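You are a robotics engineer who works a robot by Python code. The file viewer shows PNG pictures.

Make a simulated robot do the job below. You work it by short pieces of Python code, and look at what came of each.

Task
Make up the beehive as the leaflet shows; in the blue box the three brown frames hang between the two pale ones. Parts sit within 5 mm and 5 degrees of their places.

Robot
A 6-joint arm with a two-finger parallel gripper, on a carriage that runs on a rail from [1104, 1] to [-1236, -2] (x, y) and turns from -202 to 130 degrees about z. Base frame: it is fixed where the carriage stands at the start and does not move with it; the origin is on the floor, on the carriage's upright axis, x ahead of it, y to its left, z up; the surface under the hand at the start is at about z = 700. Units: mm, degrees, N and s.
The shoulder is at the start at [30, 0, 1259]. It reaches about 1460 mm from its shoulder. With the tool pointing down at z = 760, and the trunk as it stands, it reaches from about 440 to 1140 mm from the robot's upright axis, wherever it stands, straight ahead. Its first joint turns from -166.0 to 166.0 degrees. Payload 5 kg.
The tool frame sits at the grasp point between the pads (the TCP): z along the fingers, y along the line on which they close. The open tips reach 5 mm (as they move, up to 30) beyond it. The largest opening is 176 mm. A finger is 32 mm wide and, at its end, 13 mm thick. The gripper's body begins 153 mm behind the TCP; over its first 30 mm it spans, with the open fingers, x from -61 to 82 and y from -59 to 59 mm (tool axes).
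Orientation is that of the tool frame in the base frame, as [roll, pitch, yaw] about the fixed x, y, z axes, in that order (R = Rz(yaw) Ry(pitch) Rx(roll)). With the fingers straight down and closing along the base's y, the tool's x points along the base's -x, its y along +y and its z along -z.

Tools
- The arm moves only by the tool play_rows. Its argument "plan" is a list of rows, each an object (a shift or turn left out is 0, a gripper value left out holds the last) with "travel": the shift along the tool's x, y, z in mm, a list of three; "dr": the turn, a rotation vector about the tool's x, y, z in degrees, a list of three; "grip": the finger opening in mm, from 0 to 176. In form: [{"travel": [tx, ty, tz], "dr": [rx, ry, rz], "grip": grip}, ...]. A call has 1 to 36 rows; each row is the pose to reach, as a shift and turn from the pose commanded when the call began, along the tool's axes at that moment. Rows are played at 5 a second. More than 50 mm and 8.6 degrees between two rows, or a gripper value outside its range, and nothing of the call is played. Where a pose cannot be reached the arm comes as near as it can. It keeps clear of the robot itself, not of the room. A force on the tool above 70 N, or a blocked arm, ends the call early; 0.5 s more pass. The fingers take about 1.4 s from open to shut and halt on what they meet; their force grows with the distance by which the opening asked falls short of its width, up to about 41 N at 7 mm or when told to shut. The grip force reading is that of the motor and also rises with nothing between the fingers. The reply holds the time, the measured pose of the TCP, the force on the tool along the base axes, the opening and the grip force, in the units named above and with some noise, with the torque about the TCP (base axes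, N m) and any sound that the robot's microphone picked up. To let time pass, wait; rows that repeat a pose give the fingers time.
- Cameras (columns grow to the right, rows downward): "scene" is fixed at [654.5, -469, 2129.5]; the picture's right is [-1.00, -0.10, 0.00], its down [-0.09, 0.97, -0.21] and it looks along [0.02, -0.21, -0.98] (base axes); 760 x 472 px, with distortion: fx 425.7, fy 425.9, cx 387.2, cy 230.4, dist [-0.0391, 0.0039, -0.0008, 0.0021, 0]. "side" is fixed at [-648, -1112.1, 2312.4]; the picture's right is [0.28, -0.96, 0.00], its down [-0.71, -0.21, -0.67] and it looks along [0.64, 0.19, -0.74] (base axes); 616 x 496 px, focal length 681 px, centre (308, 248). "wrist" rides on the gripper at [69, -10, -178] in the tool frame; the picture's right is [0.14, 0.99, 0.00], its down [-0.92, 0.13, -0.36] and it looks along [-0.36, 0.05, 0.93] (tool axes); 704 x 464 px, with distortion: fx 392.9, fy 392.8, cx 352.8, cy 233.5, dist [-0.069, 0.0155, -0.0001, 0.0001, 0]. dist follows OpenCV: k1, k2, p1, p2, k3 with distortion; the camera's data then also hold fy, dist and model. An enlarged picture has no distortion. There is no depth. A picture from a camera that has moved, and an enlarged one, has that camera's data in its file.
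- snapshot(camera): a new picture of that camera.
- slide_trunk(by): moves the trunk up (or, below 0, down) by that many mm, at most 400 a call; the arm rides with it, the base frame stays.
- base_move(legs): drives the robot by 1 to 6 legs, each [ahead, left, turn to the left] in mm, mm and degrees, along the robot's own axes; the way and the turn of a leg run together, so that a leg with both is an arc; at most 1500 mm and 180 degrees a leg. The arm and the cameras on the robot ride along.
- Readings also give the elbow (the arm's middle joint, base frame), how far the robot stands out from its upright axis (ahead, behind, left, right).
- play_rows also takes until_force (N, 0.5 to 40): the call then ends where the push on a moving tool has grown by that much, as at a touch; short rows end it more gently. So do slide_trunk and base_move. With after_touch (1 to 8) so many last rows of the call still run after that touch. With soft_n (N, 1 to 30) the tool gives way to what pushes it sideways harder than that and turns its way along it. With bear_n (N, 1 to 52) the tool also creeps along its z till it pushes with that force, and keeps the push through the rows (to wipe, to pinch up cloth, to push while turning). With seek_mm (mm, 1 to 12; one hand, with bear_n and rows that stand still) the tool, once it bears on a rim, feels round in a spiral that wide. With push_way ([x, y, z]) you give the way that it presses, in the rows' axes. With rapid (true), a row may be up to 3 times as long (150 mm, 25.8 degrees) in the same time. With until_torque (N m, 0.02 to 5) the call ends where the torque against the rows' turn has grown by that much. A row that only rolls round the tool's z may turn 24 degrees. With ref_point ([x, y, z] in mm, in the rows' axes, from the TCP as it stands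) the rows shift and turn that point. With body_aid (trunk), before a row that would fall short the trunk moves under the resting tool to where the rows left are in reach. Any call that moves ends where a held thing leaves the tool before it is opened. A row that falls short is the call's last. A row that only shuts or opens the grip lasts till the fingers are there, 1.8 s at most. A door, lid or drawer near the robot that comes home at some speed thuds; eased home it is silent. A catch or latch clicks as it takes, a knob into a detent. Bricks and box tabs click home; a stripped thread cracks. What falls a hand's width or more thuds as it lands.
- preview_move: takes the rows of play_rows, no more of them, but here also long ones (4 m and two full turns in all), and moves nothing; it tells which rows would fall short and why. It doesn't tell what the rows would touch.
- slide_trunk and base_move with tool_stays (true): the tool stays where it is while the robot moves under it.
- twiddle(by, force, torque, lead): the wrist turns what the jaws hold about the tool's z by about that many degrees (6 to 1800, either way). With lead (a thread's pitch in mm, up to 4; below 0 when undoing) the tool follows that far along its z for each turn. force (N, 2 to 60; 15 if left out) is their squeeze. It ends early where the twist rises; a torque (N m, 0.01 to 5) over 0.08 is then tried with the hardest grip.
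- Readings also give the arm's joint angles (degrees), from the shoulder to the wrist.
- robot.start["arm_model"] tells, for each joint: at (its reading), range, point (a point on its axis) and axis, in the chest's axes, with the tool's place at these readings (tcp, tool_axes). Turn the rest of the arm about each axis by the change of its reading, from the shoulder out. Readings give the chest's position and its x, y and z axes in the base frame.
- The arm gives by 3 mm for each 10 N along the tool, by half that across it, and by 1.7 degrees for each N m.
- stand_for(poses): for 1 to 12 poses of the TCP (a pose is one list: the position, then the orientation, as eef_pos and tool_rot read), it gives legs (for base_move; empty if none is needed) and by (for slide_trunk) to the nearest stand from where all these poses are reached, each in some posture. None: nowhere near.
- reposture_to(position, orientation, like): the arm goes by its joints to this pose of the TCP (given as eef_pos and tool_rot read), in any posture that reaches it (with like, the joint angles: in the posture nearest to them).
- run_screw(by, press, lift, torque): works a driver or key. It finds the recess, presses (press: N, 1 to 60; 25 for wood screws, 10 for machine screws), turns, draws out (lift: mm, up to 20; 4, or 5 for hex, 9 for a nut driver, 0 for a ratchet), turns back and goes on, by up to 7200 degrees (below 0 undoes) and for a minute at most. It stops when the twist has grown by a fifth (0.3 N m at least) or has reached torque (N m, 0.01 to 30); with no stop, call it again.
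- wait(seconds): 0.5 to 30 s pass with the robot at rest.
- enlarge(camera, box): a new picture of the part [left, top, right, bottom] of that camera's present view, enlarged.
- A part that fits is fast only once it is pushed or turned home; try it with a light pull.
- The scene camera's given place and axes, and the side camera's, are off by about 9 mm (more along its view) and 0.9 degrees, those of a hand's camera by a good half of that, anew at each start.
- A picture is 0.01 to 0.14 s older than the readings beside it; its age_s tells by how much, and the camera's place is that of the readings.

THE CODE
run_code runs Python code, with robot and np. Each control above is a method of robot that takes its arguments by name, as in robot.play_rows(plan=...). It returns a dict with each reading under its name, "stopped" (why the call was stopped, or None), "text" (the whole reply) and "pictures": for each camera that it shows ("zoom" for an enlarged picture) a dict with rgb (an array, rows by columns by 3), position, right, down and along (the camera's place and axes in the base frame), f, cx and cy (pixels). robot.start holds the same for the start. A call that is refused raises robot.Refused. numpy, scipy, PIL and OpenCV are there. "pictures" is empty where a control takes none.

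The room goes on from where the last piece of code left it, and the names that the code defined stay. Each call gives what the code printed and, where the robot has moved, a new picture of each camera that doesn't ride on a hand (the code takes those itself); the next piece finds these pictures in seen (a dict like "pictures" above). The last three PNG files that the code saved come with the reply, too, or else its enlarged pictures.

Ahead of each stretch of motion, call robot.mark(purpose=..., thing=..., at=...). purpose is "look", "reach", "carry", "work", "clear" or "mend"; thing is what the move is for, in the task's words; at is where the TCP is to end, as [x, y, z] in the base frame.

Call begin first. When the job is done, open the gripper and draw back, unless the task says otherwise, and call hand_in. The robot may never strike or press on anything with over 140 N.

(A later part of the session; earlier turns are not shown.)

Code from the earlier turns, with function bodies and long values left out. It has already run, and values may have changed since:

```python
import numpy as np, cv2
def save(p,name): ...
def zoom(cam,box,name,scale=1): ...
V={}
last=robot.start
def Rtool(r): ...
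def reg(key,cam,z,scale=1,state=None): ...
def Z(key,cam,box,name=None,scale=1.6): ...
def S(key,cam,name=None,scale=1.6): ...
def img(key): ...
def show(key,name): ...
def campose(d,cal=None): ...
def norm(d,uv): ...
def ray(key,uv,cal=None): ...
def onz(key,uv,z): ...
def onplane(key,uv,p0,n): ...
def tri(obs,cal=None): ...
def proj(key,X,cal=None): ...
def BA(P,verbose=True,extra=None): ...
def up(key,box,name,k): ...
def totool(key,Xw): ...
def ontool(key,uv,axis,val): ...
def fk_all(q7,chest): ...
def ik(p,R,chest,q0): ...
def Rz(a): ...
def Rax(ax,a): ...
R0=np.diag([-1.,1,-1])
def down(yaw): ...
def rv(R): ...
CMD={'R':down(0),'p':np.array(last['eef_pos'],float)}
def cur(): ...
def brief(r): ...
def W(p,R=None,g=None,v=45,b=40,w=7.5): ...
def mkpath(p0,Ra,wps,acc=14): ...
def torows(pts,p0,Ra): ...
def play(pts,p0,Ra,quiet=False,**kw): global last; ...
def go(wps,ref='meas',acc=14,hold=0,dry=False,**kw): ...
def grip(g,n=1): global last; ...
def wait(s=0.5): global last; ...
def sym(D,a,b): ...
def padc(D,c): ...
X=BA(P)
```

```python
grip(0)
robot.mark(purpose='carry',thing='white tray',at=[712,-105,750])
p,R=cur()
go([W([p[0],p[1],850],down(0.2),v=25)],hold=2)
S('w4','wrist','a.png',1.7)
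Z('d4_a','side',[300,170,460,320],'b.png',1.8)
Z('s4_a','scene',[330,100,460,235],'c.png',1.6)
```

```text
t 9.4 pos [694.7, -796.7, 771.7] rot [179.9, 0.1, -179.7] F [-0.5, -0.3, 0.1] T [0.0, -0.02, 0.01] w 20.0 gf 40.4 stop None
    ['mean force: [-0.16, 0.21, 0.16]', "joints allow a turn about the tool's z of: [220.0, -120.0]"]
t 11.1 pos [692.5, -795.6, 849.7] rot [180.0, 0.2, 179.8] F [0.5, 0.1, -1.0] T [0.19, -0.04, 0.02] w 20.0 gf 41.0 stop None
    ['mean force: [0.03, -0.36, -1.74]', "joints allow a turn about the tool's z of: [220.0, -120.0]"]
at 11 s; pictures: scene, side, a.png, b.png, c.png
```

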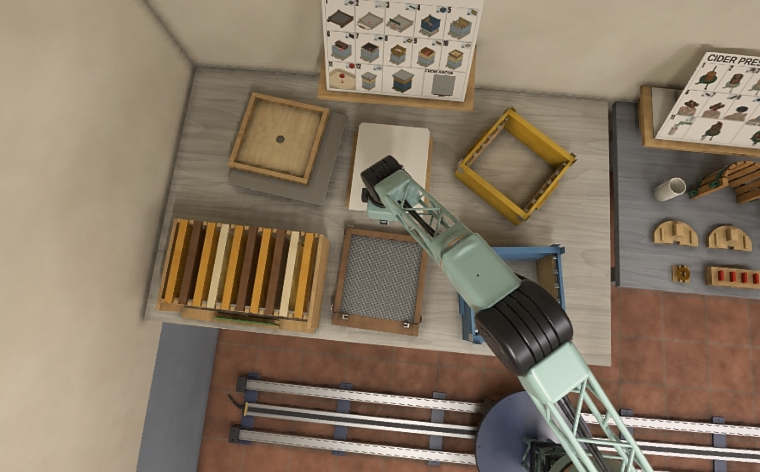

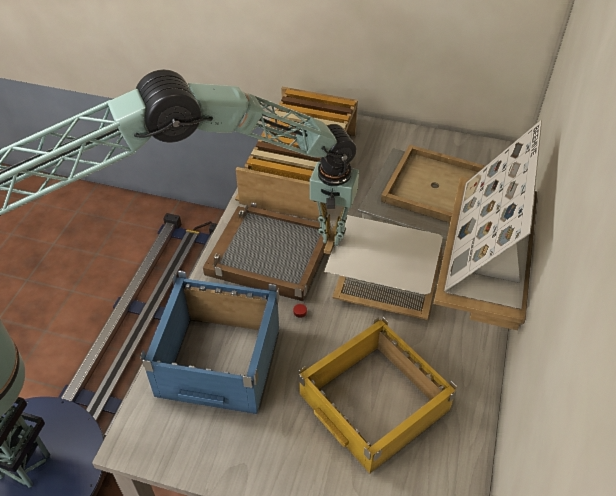

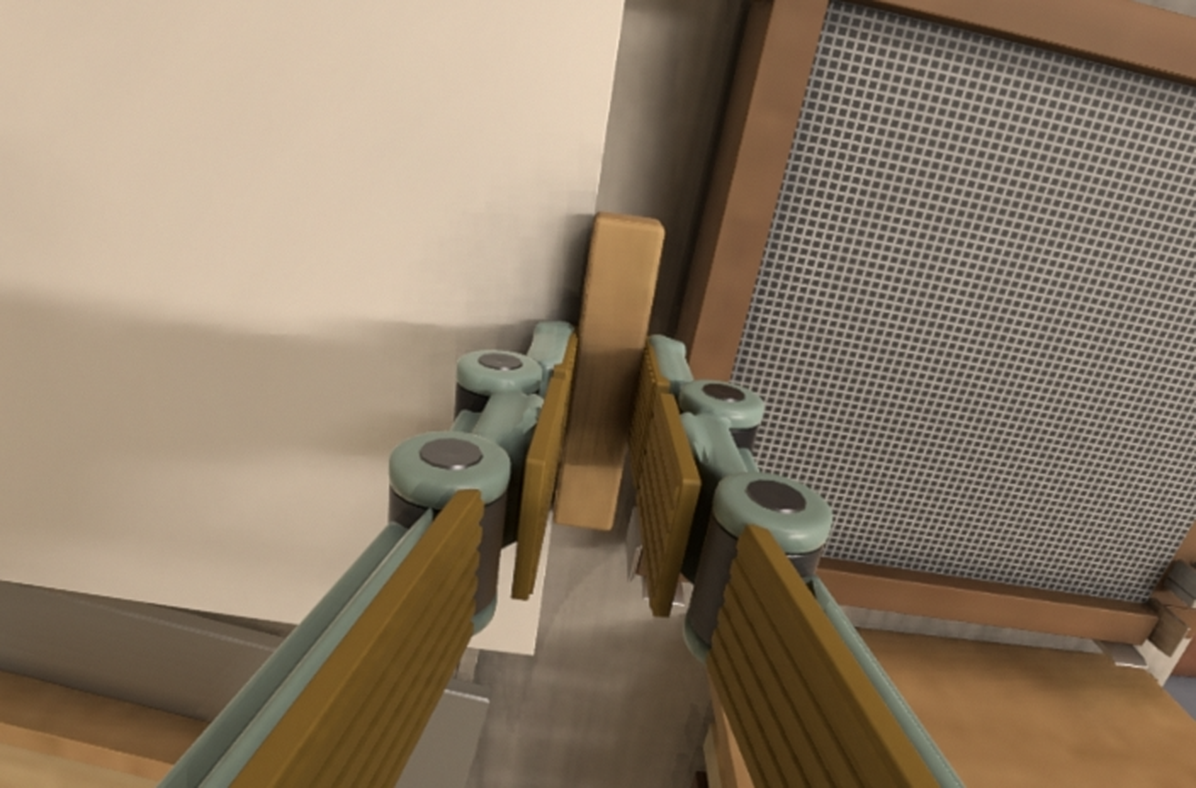

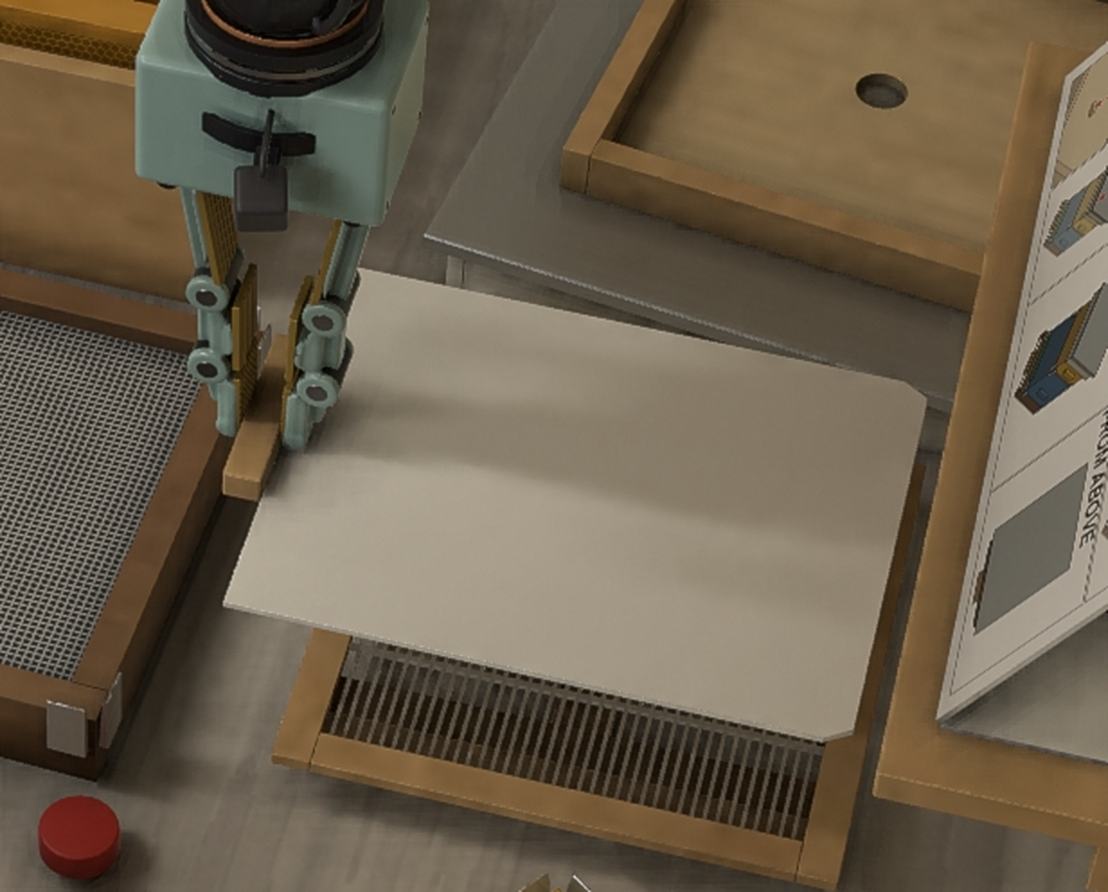

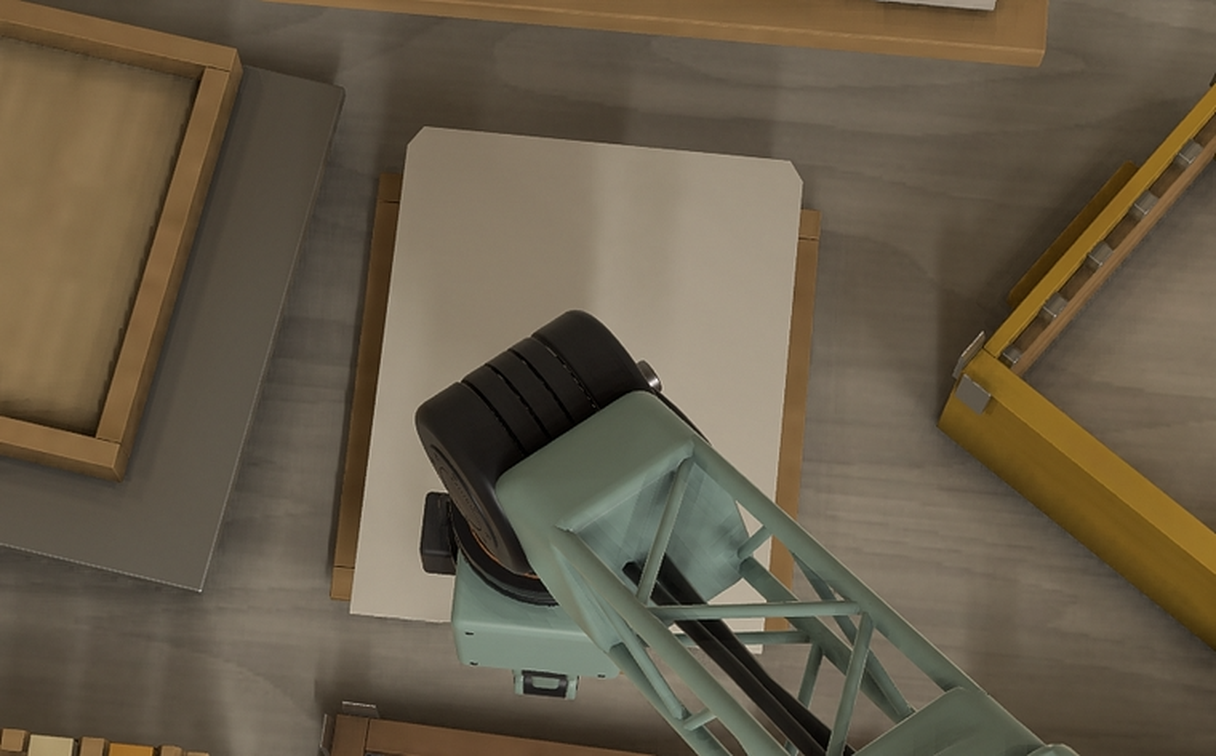

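```python
T={'bl':[('s4_a',(424,126)),('d4_a',(926,398))],'l':[('s4_a',(406,146)),('d4_a',(905,380))],'br':[('s4_a',(790,160)),('d4_a',(852,731))],'r':[('s4_a',(802,182)),('d4_a',(821,741))],'fl':[('s4_a',(350,613)),('d4_a',(357,268)),('w4',(534,654))]}
for k,o in T.items():
    x,e=tri(o); print(k,x,e,totool('w4',x))
print('before',[totool('w3',X[k]) for k in ['tray_bl','tray_l','tray_br','tray_r','tray_fl']])
for uv in [(298,635),(334,640),(764,699),(799,704)]: print(onz('s_floor',uv,740.5))
for uv in [(385,73),(418,77),(831,131),(866,134),(415,110),(829,163),(343,566),(777,625),(308,562),(812,628)]: print(uv,onz('s_floor',uv,752.7))
Z('s_fl_a','scene',[325,300,375,335],'a.png',1.6)
Z('s_fl_b','scene',[385,305,435,340],'b.png',1.6)
Z('d_fl_a','side',[200,195,270,290],'c.png',1.8)
```

```text
bl [  802.3  -1110.64   824.54] [0.3, 0.3] [-110.81 -314.66   25.55]
l [  812.1  -1098.01   823.53] [0.4, 0.4] [-120.56 -301.99   26.59]
br [  582.46 -1110.18   821.99] [0.7, 0.7] [ 109.04 -314.96   27.33]
r [  574.09 -1097.42   820.21] [0.9, 0.9] [ 117.46 -302.23   29.08]
fl [ 813.92 -810.4   820.66] [2.1, 3.1, 1.4] [-121.37  -14.38   29.47]
before [array([-108.65, -313.14,   25.5 ]), array([-117.45, -301.25,   26.26]), array([ 110.74, -313.24,   27.58]), array([ 117.87, -299.75,   29.12]), array([-119.05,  -11.24,   27.19])]
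[ 834.26 -443.97  740.5 ]
[ 814.07 -443.19  740.5 ]
[ 574.42 -434.28  740.5 ]
[ 555.01 -433.45  740.5 ]
(385, 73) [ 821.5  -762.74  752.7 ]
(418, 77) [ 802.31 -762.19  752.7 ]
(831, 131) [ 563.25 -753.13  752.7 ]
(866, 134) [ 543.17 -753.28  752.7 ]
(415, 110) [ 801.85 -742.76  752.7 ]
(829, 163) [ 562.94 -734.45  752.7 ]
(343, 566) [ 812.48 -483.54  752.7 ]
(777, 625) [ 571.28 -474.65  752.7 ]
(308, 562) [ 832.   -483.85  752.7 ]
(812, 628) [ 552.02 -474.87  752.7 ]
at 11 s; pictures: a.png, b.png, c.png
```

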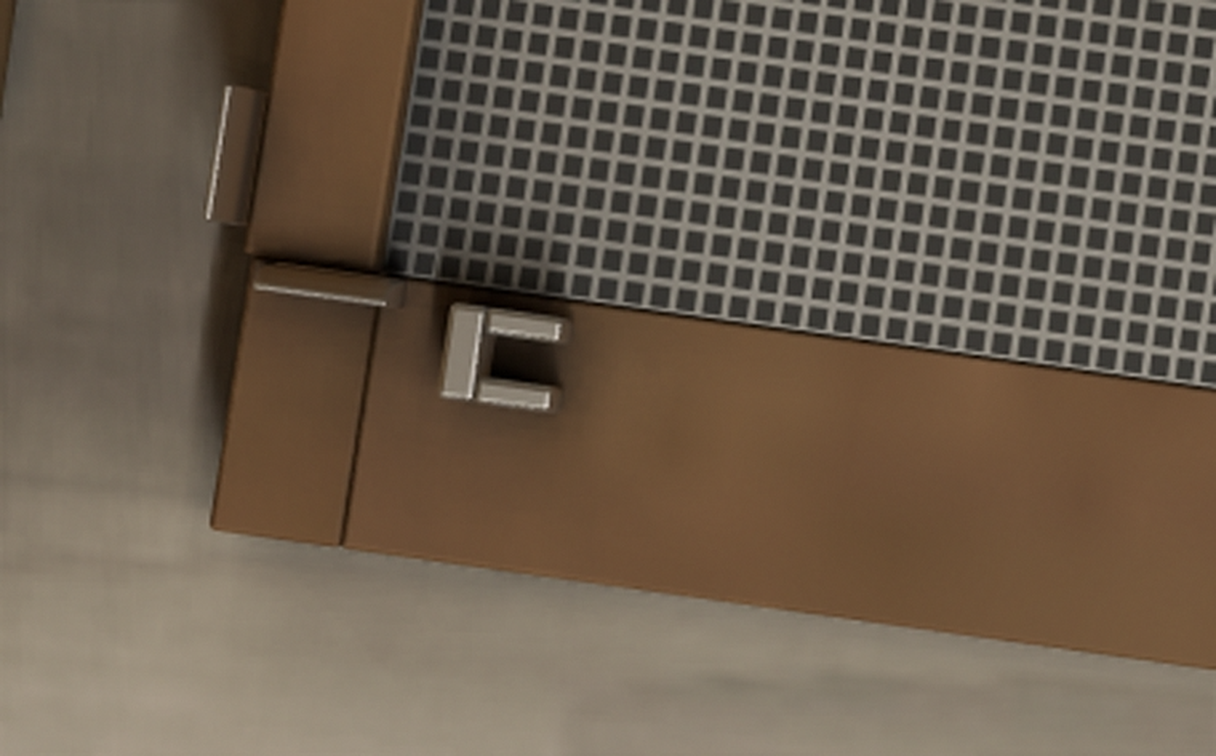

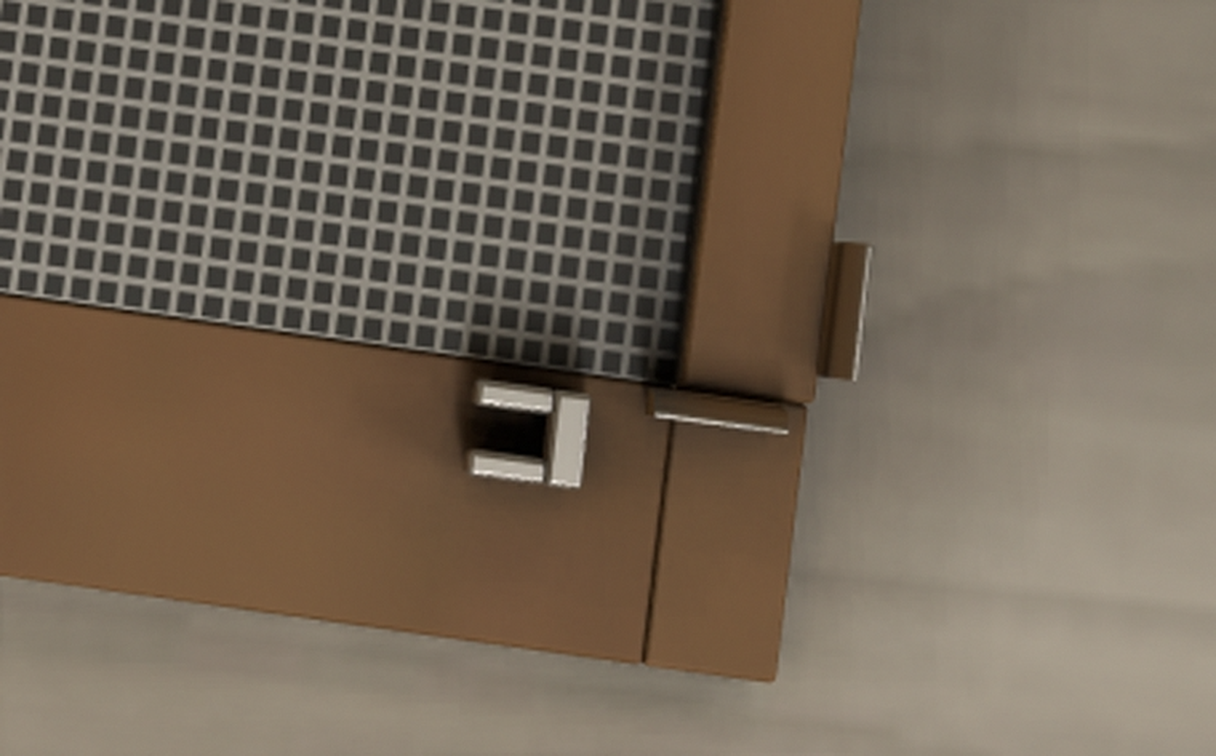

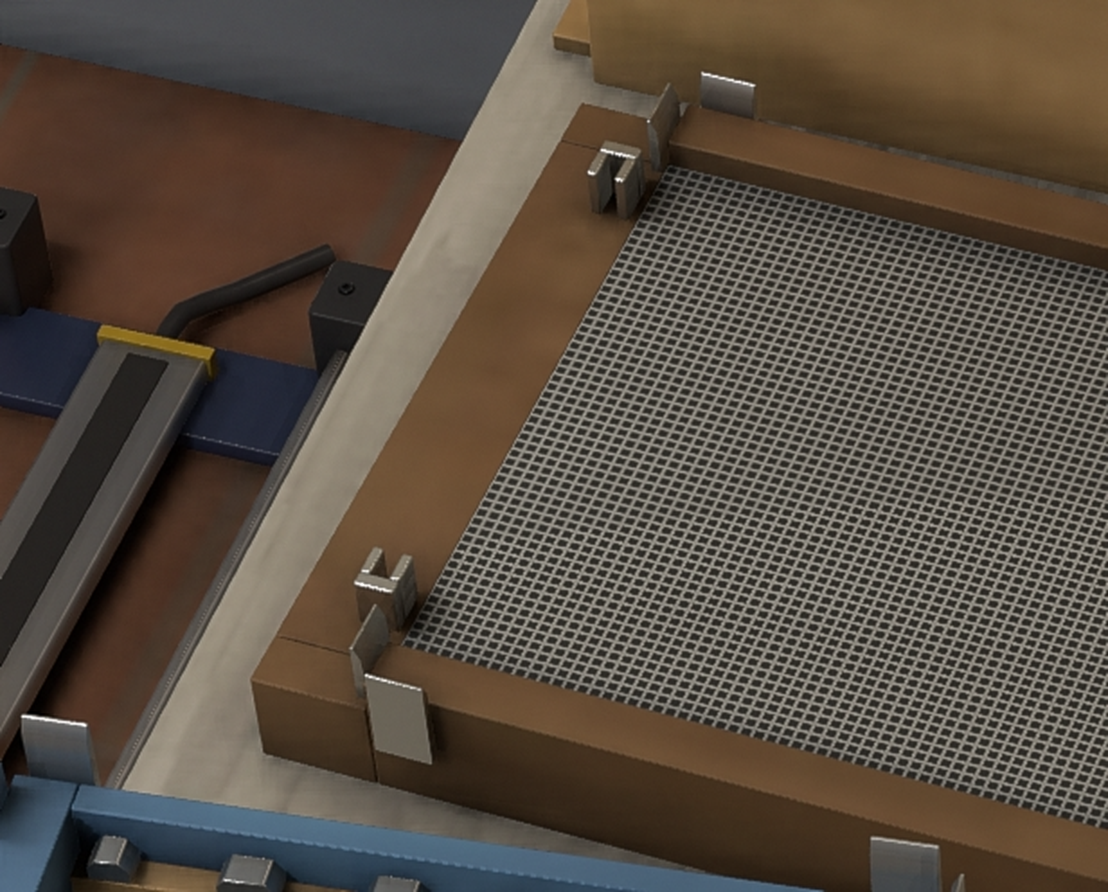

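```python
print(tri([('s_fl_b',(775,681)),('d_fl_a',(252,680))]), tri([('s_fl_a',(212,526)),('d_fl_a',(583,103))]))
x=tri([('s_fl_b',(775,681)),('d_fl_a',(252,680))])[0]
print(onplane('d_fl_a',(263,751),x,[1,0,0]))
HY=-2.1
hu=Rz(HY)@[0,1,0]; hx=Rz(HY)@[1,0,0]
FC=np.array([694.4,-438.7,0])
pre=FC+hu*327-hx*1+[0,0,753]
wp=[W(pre+hu*8+[0,0,85],down(HY),b=50),W(pre,v=25)]
go(wp,dry=True)
go(wp,hold=1)
S('w5','wrist','a.png',1.7)
Z('s5_a','scene',[320,290,450,440],'b.png',1.6)
Z('d5_a','side',[100,170,290,320],'c.png',1.8)
```

```text
(array([ 554.98, -432.63,  739.08]), [0.0, 0.0]) (array([ 834.07, -443.74,  740.71]), [0.1, 0.1])
[ 554.98 -432.22  703.39]
21 rows; every row is in reach
t 15.6 pos [710.0, -112.4, 752.2] rot [179.9, 0.0, 178.2] F [-0.3, -0.5, -3.0] T [0.31, -0.02, 0.02] w 20.0 gf 40.8 stop None
    ["joints allow a turn about the tool's z of: [180.0, -170.0]"]
at 16 s; pictures: scene, side, a.png, b.png, c.png
```

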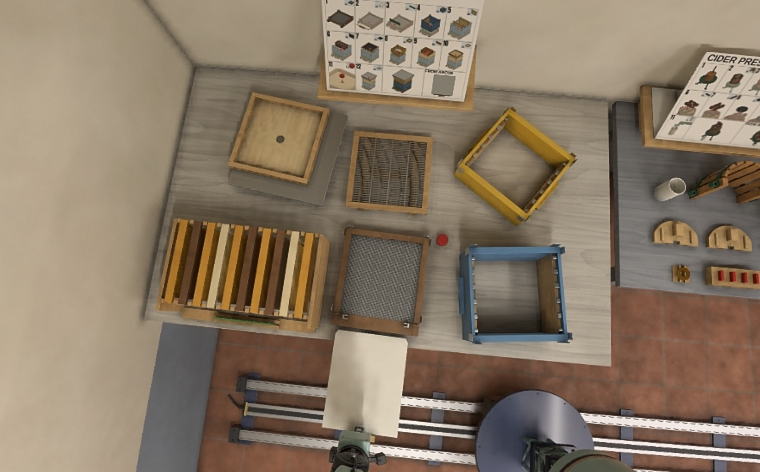

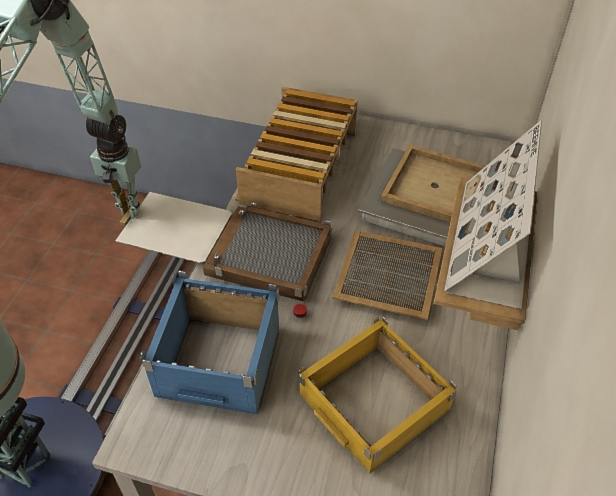

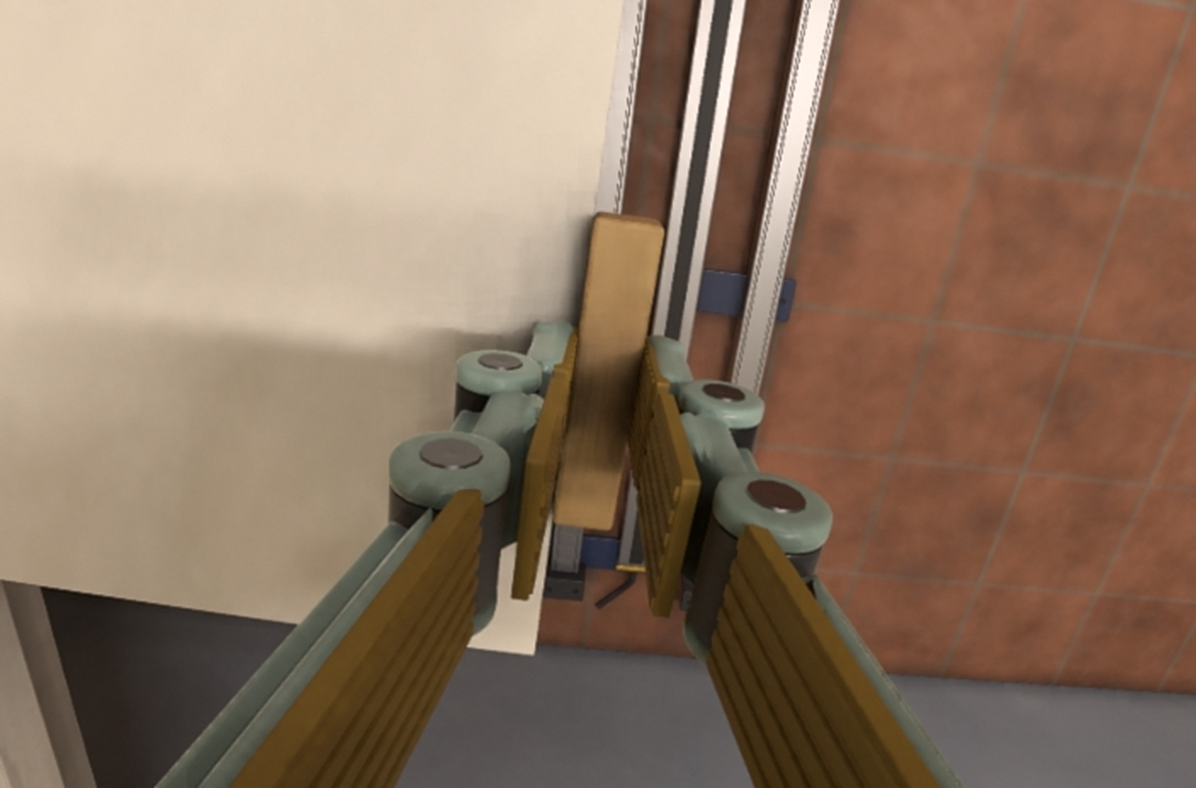

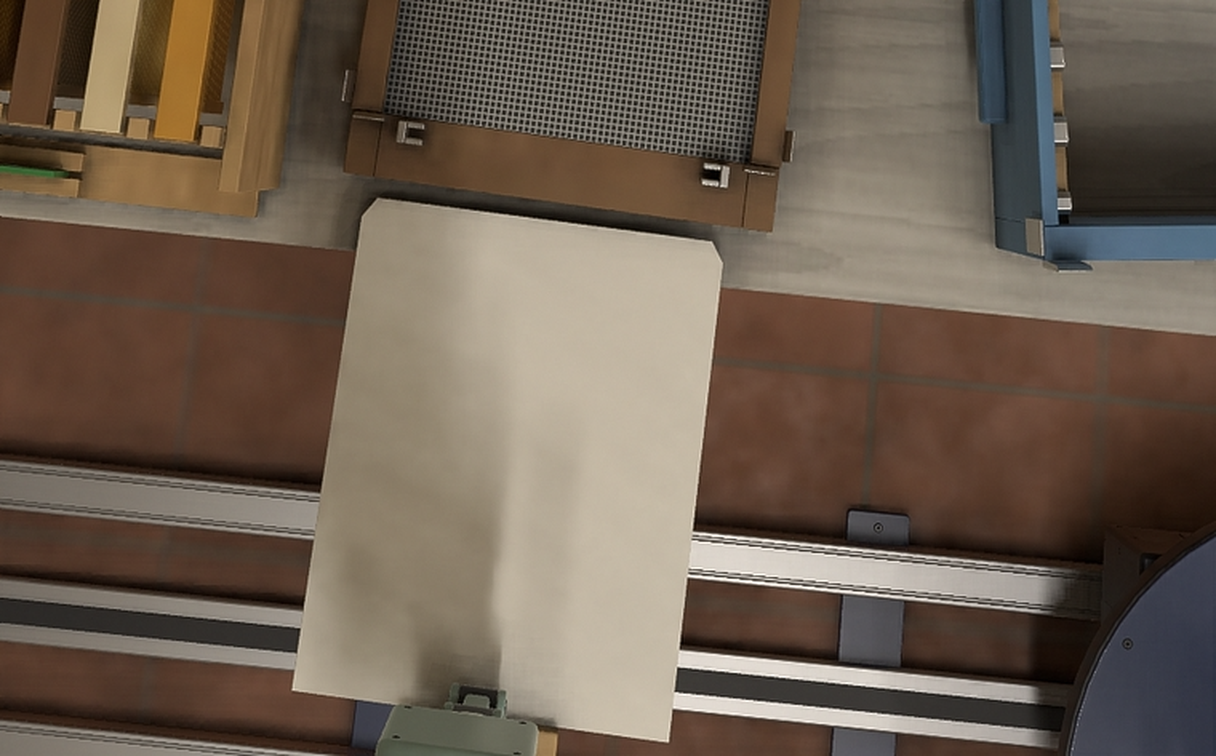

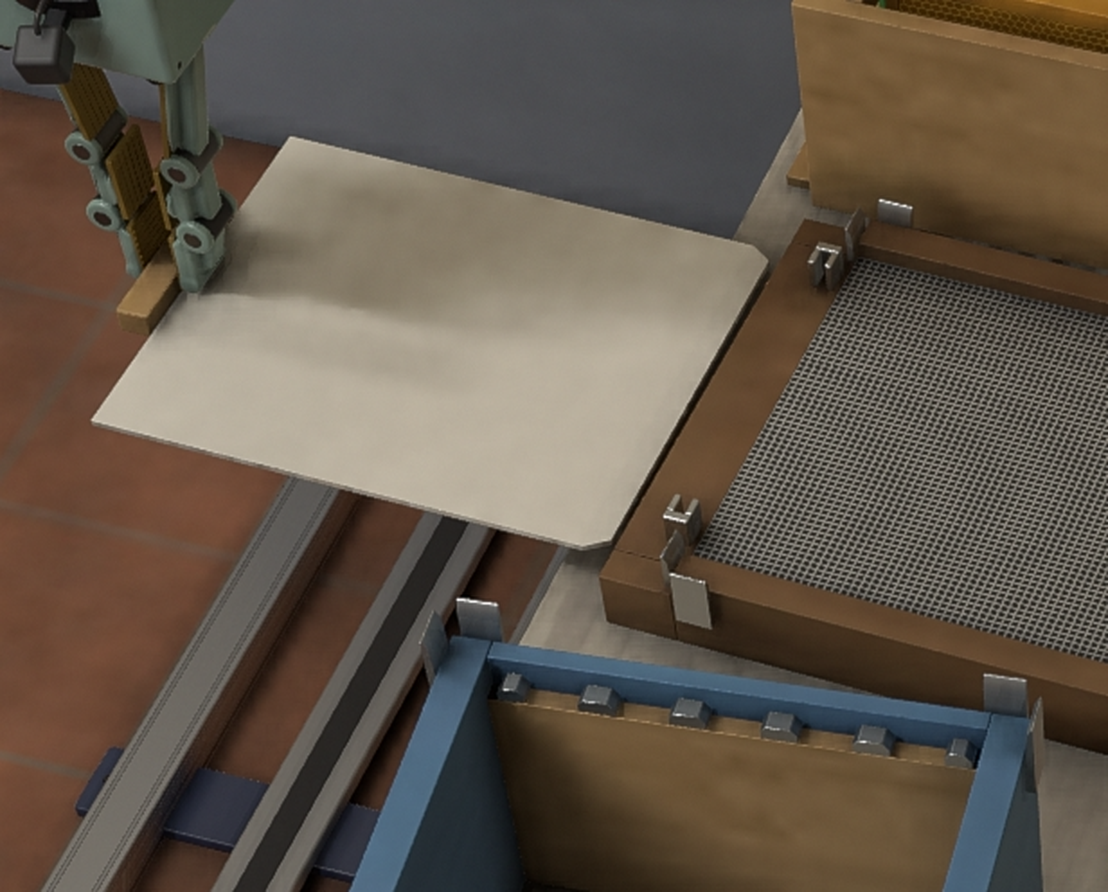

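```python
print(CMD['p'],rv(CMD['R']@R0.T))
T={'bl':[('s5_a',(378,198)),('d5_a',(767,260))],'l':[('s5_a',(361,216)),('d5_a',(752,245))],'br':[('s5_a',(712,242)),('d5_a',(611,540))],'r':[('s5_a',(722,263)),('d5_a',(581,546))],'fl':[('s5_a',(292,690)),('d5_a',(291,137))],'fr':[('s5_a',(668,742)),('d5_a',(93,420))]}
def hive(x): d=np.array(x)-FC; return np.array([d@hx,d@hu,x[2]])
for k,o in T.items():
    x,e=tri(o); print(k,x,e,totool('w5',x),hive(x))
q,e=ik(CMD['p'],CMD['R'],last['chest position'],last['joint angles']); print(q,e,last['joint angles'])
q,e=ik(*cur(),last['chest position'],last['joint angles']); print(q,e)
```

```text
[ 708.28 -113.28  752.1 ] [ 0.  -0.  -1.7]
bl [ 811.22 -428.39  725.56] [0.7, 0.7] [-111.1  -312.7    26.09] [116.36  14.58 725.56]
l [ 820.9  -415.83  724.8 ] [0.9, 0.9] [-120.38 -299.84   26.88] [125.58  27.49 724.8 ]
br [ 592.19 -421.93  724.02] [0.2, 0.2] [ 108.03 -313.13   27.63] [-102.76   13.01  724.02]
r [ 584.3  -408.79  723.73] [0.8, 0.8] [ 116.33 -300.25   27.95] [-111.12   25.85  723.73]
fl [ 829.31 -126.88  724.51] [0.4, 0.4] [-119.7   -10.77   27.67] [123.39 316.56 724.51]
fr [ 593.42 -119.79  724.49] [0.1, 0.1] [116.29 -11.09  27.69] [-112.6   315.    724.49]
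[  9.45  59.79   0.   113.07  -0.01   7.15  -7.74] 2.8957448581892667e-13 [9.4, 60.0, 0.0, 112.7, -0.4, 7.3, -7.2]
[  9.41  59.81   0.   112.86   0.76   7.35  -8.35] 5.101096352925582e-12
at 16 s; pictures: none, as the robot has not moved
```

```python
robot.mark(purpose='work',thing='white tray',at=[694,-405,748])
c=CMD['p'].copy(); Rc=Rz(-0.3)@CMD['R']
go([W(c-hx*6.5-hu*10,Rc,v=8,b=5),W(c-hx*6.5-hu*110+[0,0,-1],Rc,v=10)],ref='cmd',until_force=5)
Z('s6_a','scene',[320,270,450,420],'b.png',1.6)
Z('d6_a','side',[120,170,310,320],'c.png',1.8)
```

```text
t 20.4 pos [700.6, -224.2, 751.1] rot [-179.9, 0.0, 177.8] F [0.2, -0.2, -2.7] T [0.41, -0.15, 0.13] w 20.0 gf 40.3 stop None
    ["joints allow a turn about the tool's z of: [190.0, -160.0]"]
at 20 s; pictures: scene, side, b.png, c.png
```

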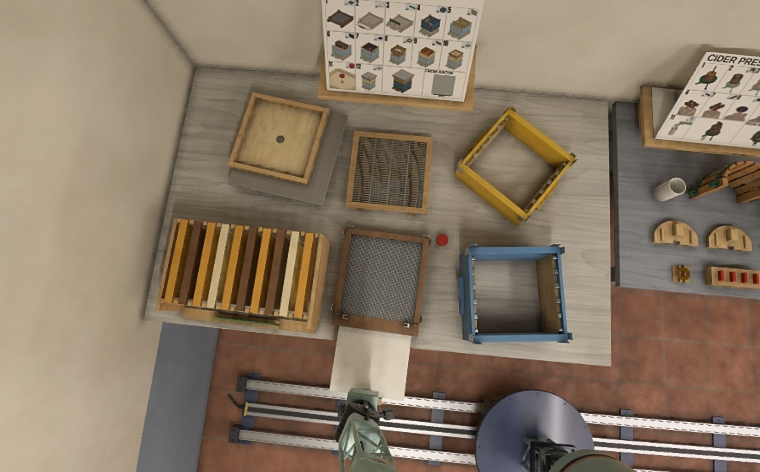

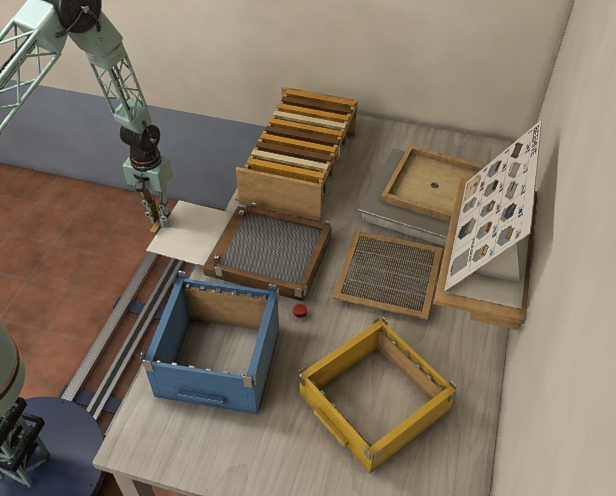

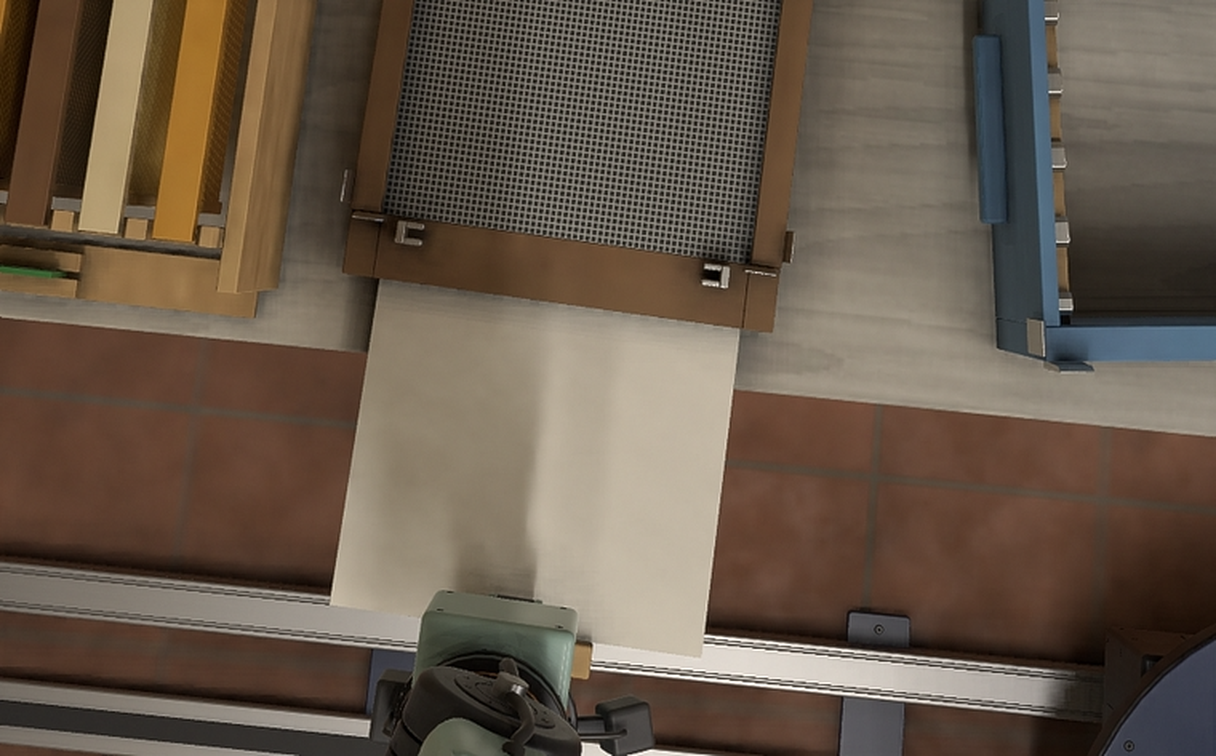

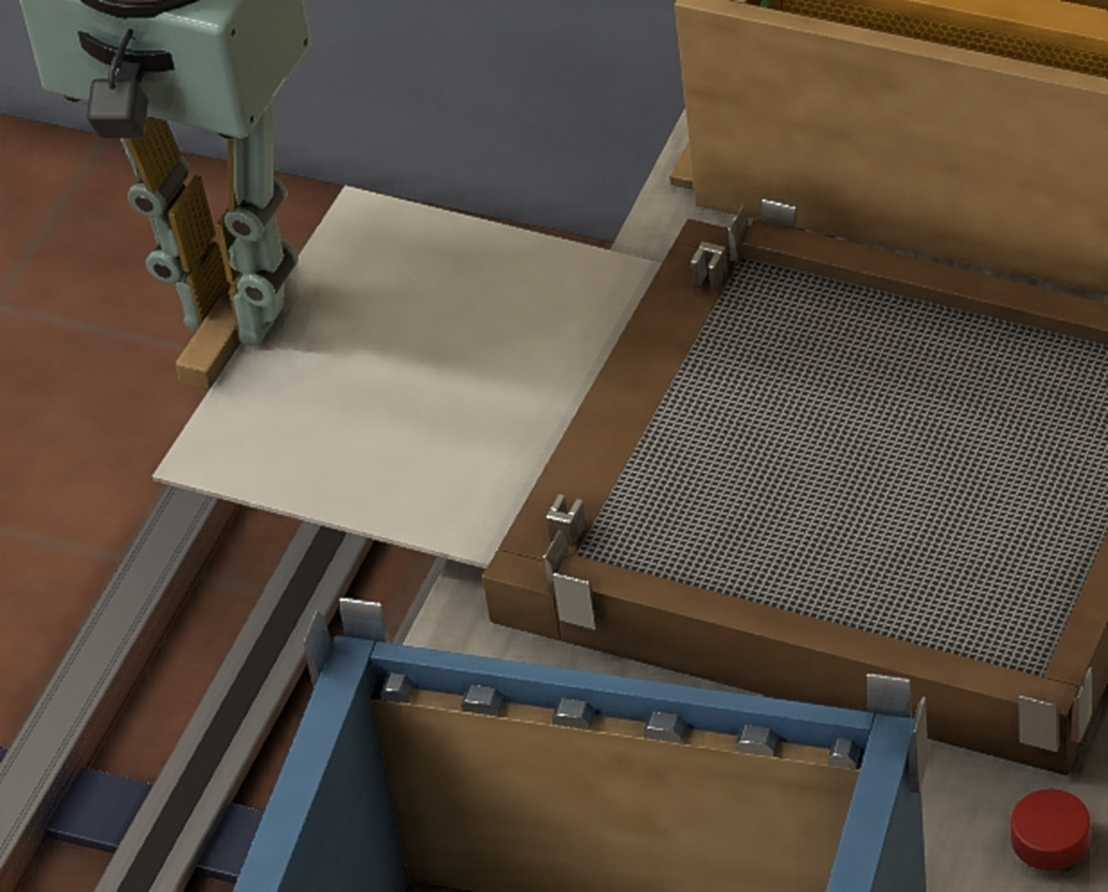

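```python
c=CMD['p'].copy(); print(hive(cur()[0]),c)
d=hive(cur()[0])[1]-33
go([W(c-hu*d+[0,0,-4.5],CMD['R'],v=10)],ref='cmd',until_force=6)
print(hive(cur()[0]))
S('w7','wrist','a.png',1.7)
Z('d7_a','side',[170,170,330,310],'c.png',1.8)
```

```text
[ -1.66 214.58 751.1 ] [ 697.76 -222.97  751.1 ]
t 28.2 pos [691.8, -405.2, 746.9] rot [-179.9, 0.0, 178.0] F [0.9, 0.1, -1.3] T [0.3, 0.0, -0.03] w 20.0 gf 41.2 stop None
    ["joints allow a turn about the tool's z of: [200.0, -140.0]"]
[ -3.83  33.38 746.9 ]
at 28 s; pictures: scene, side, a.png, c.png
```

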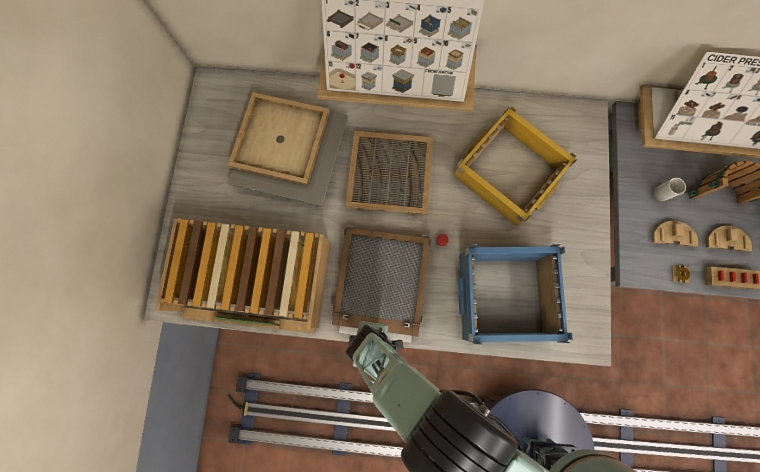

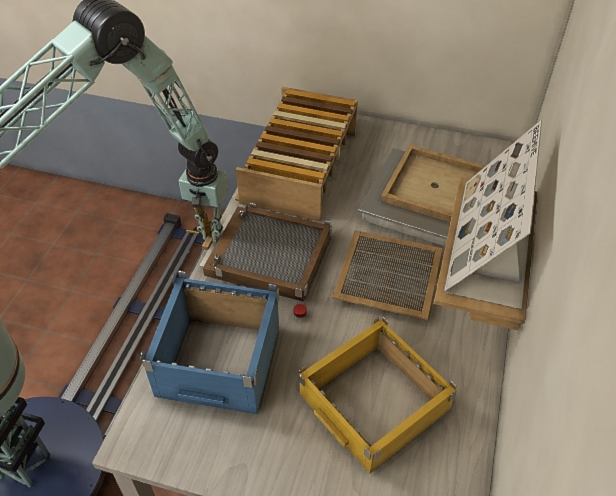

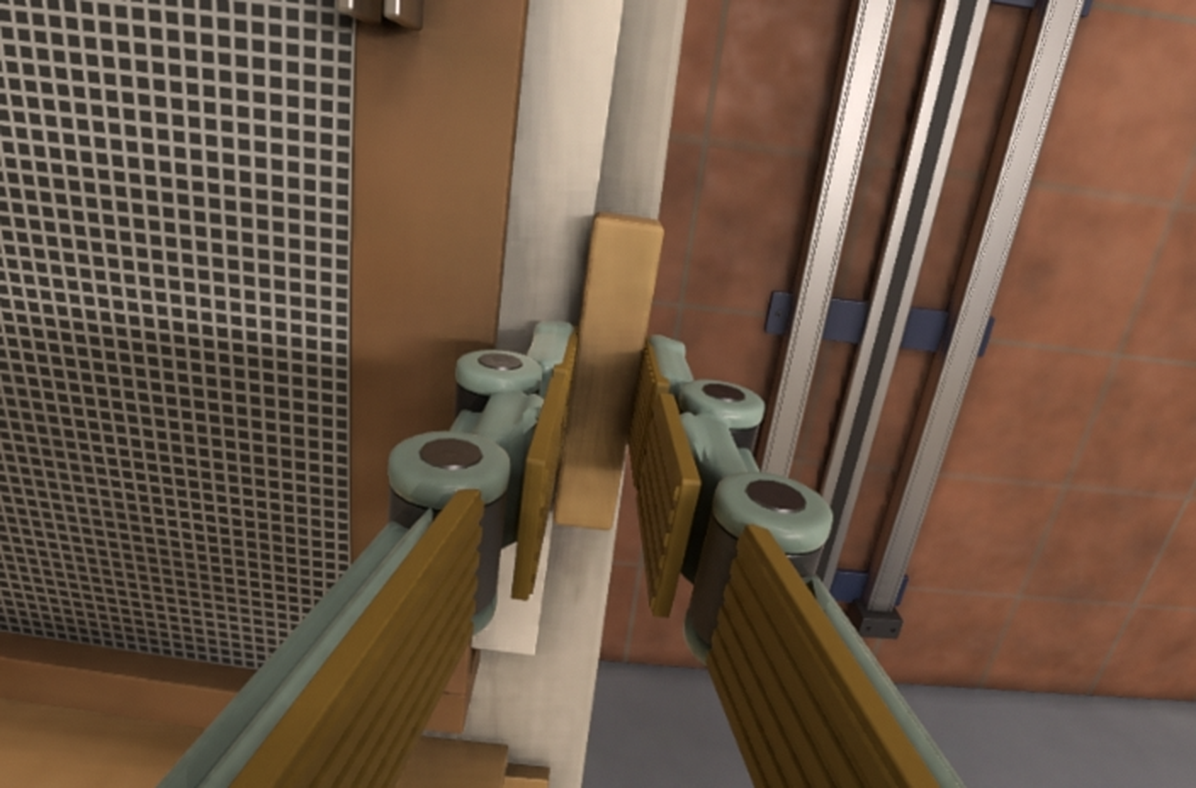

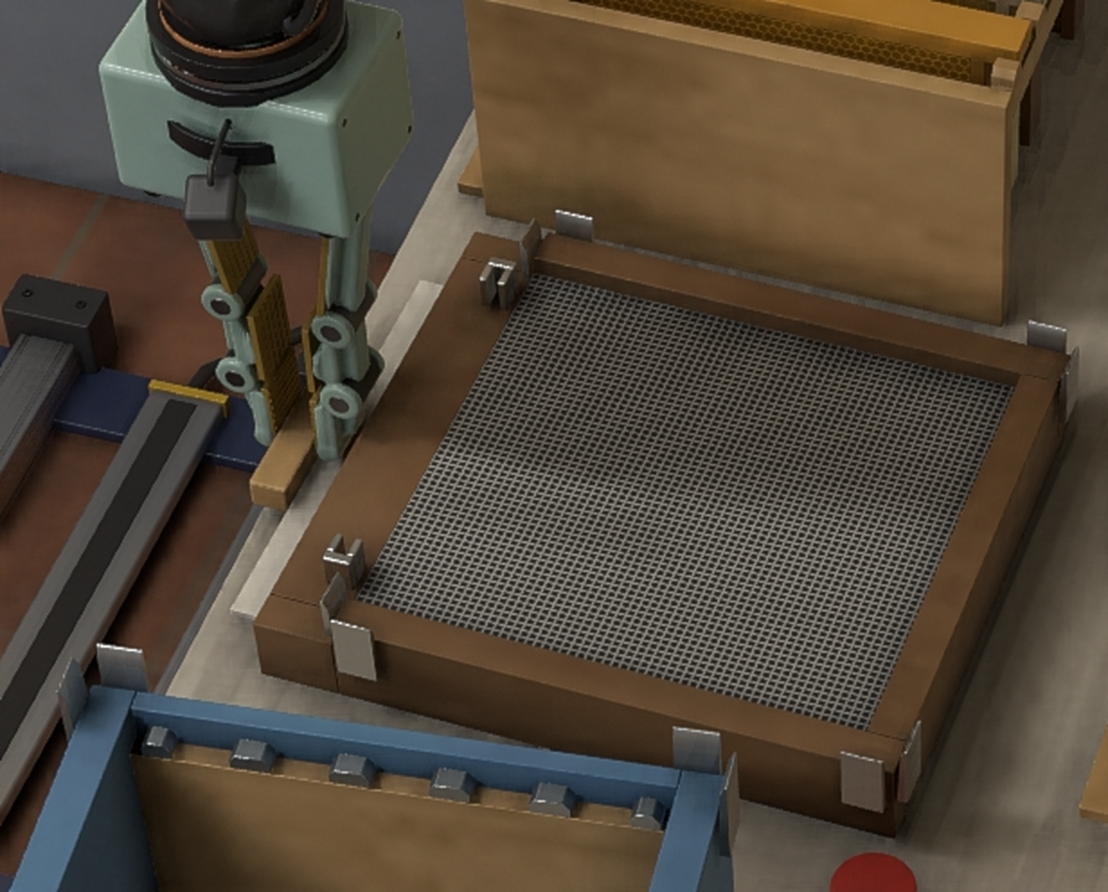

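```python
def H(x,y,z): return FC+hx*x+hu*y+[0,0,z]
grip(27)
robot.mark(purpose='work',thing='white tray',at=list(H(-2,48,748)))
Rh=down(HY)
go([W(H(-3.5,33.5,770),Rh,v=15,b=6),W(H(-2,77,770),v=20,b=8),W(H(-2,77,749),v=15)],ref='cmd')
go([W(H(-2,46,749),Rh,v=4)],ref='cmd',until_force=3)
print(hive(cur()[0]))
S('w8','wrist','a.png',1.7)
Z('d8_a','side',[170,170,330,310],'c.png',1.8)
```

```text
t 29.0 pos [691.8, -404.9, 747.4] rot [-179.9, 0.0, 178.0] F [0.2, 1.8, -0.3] T [0.0, 0.0, -0.03] w 27.1 gf 0.2 stop None
    ['mean force: [0.08, 1.37, -0.56]', "joints allow a turn about the tool's z of: [200.0, -140.0]"]
t 30.8 pos [695.9, -361.9, 748.8] rot [-179.8, 0.0, 178.0] F [-1.1, -0.5, 0.6] T [0.01, 0.03, 0.03] w 27.1 gf 0.0 stop None
    ["joints allow a turn about the tool's z of: [200.0, -140.0]"]
t 33.0 pos [694.7, -393.6, 748.4] rot [-180.0, 0.0, 178.0] F [-1.6, 2.5, -0.4] T [0.09, 0.03, -0.01] w 27.1 gf 0.0 stop None
    ["joints allow a turn about the tool's z of: [200.0, -140.0]"]
[ -1.35  45.08 748.4 ]
at 33 s; pictures: scene, side, a.png, c.png
```

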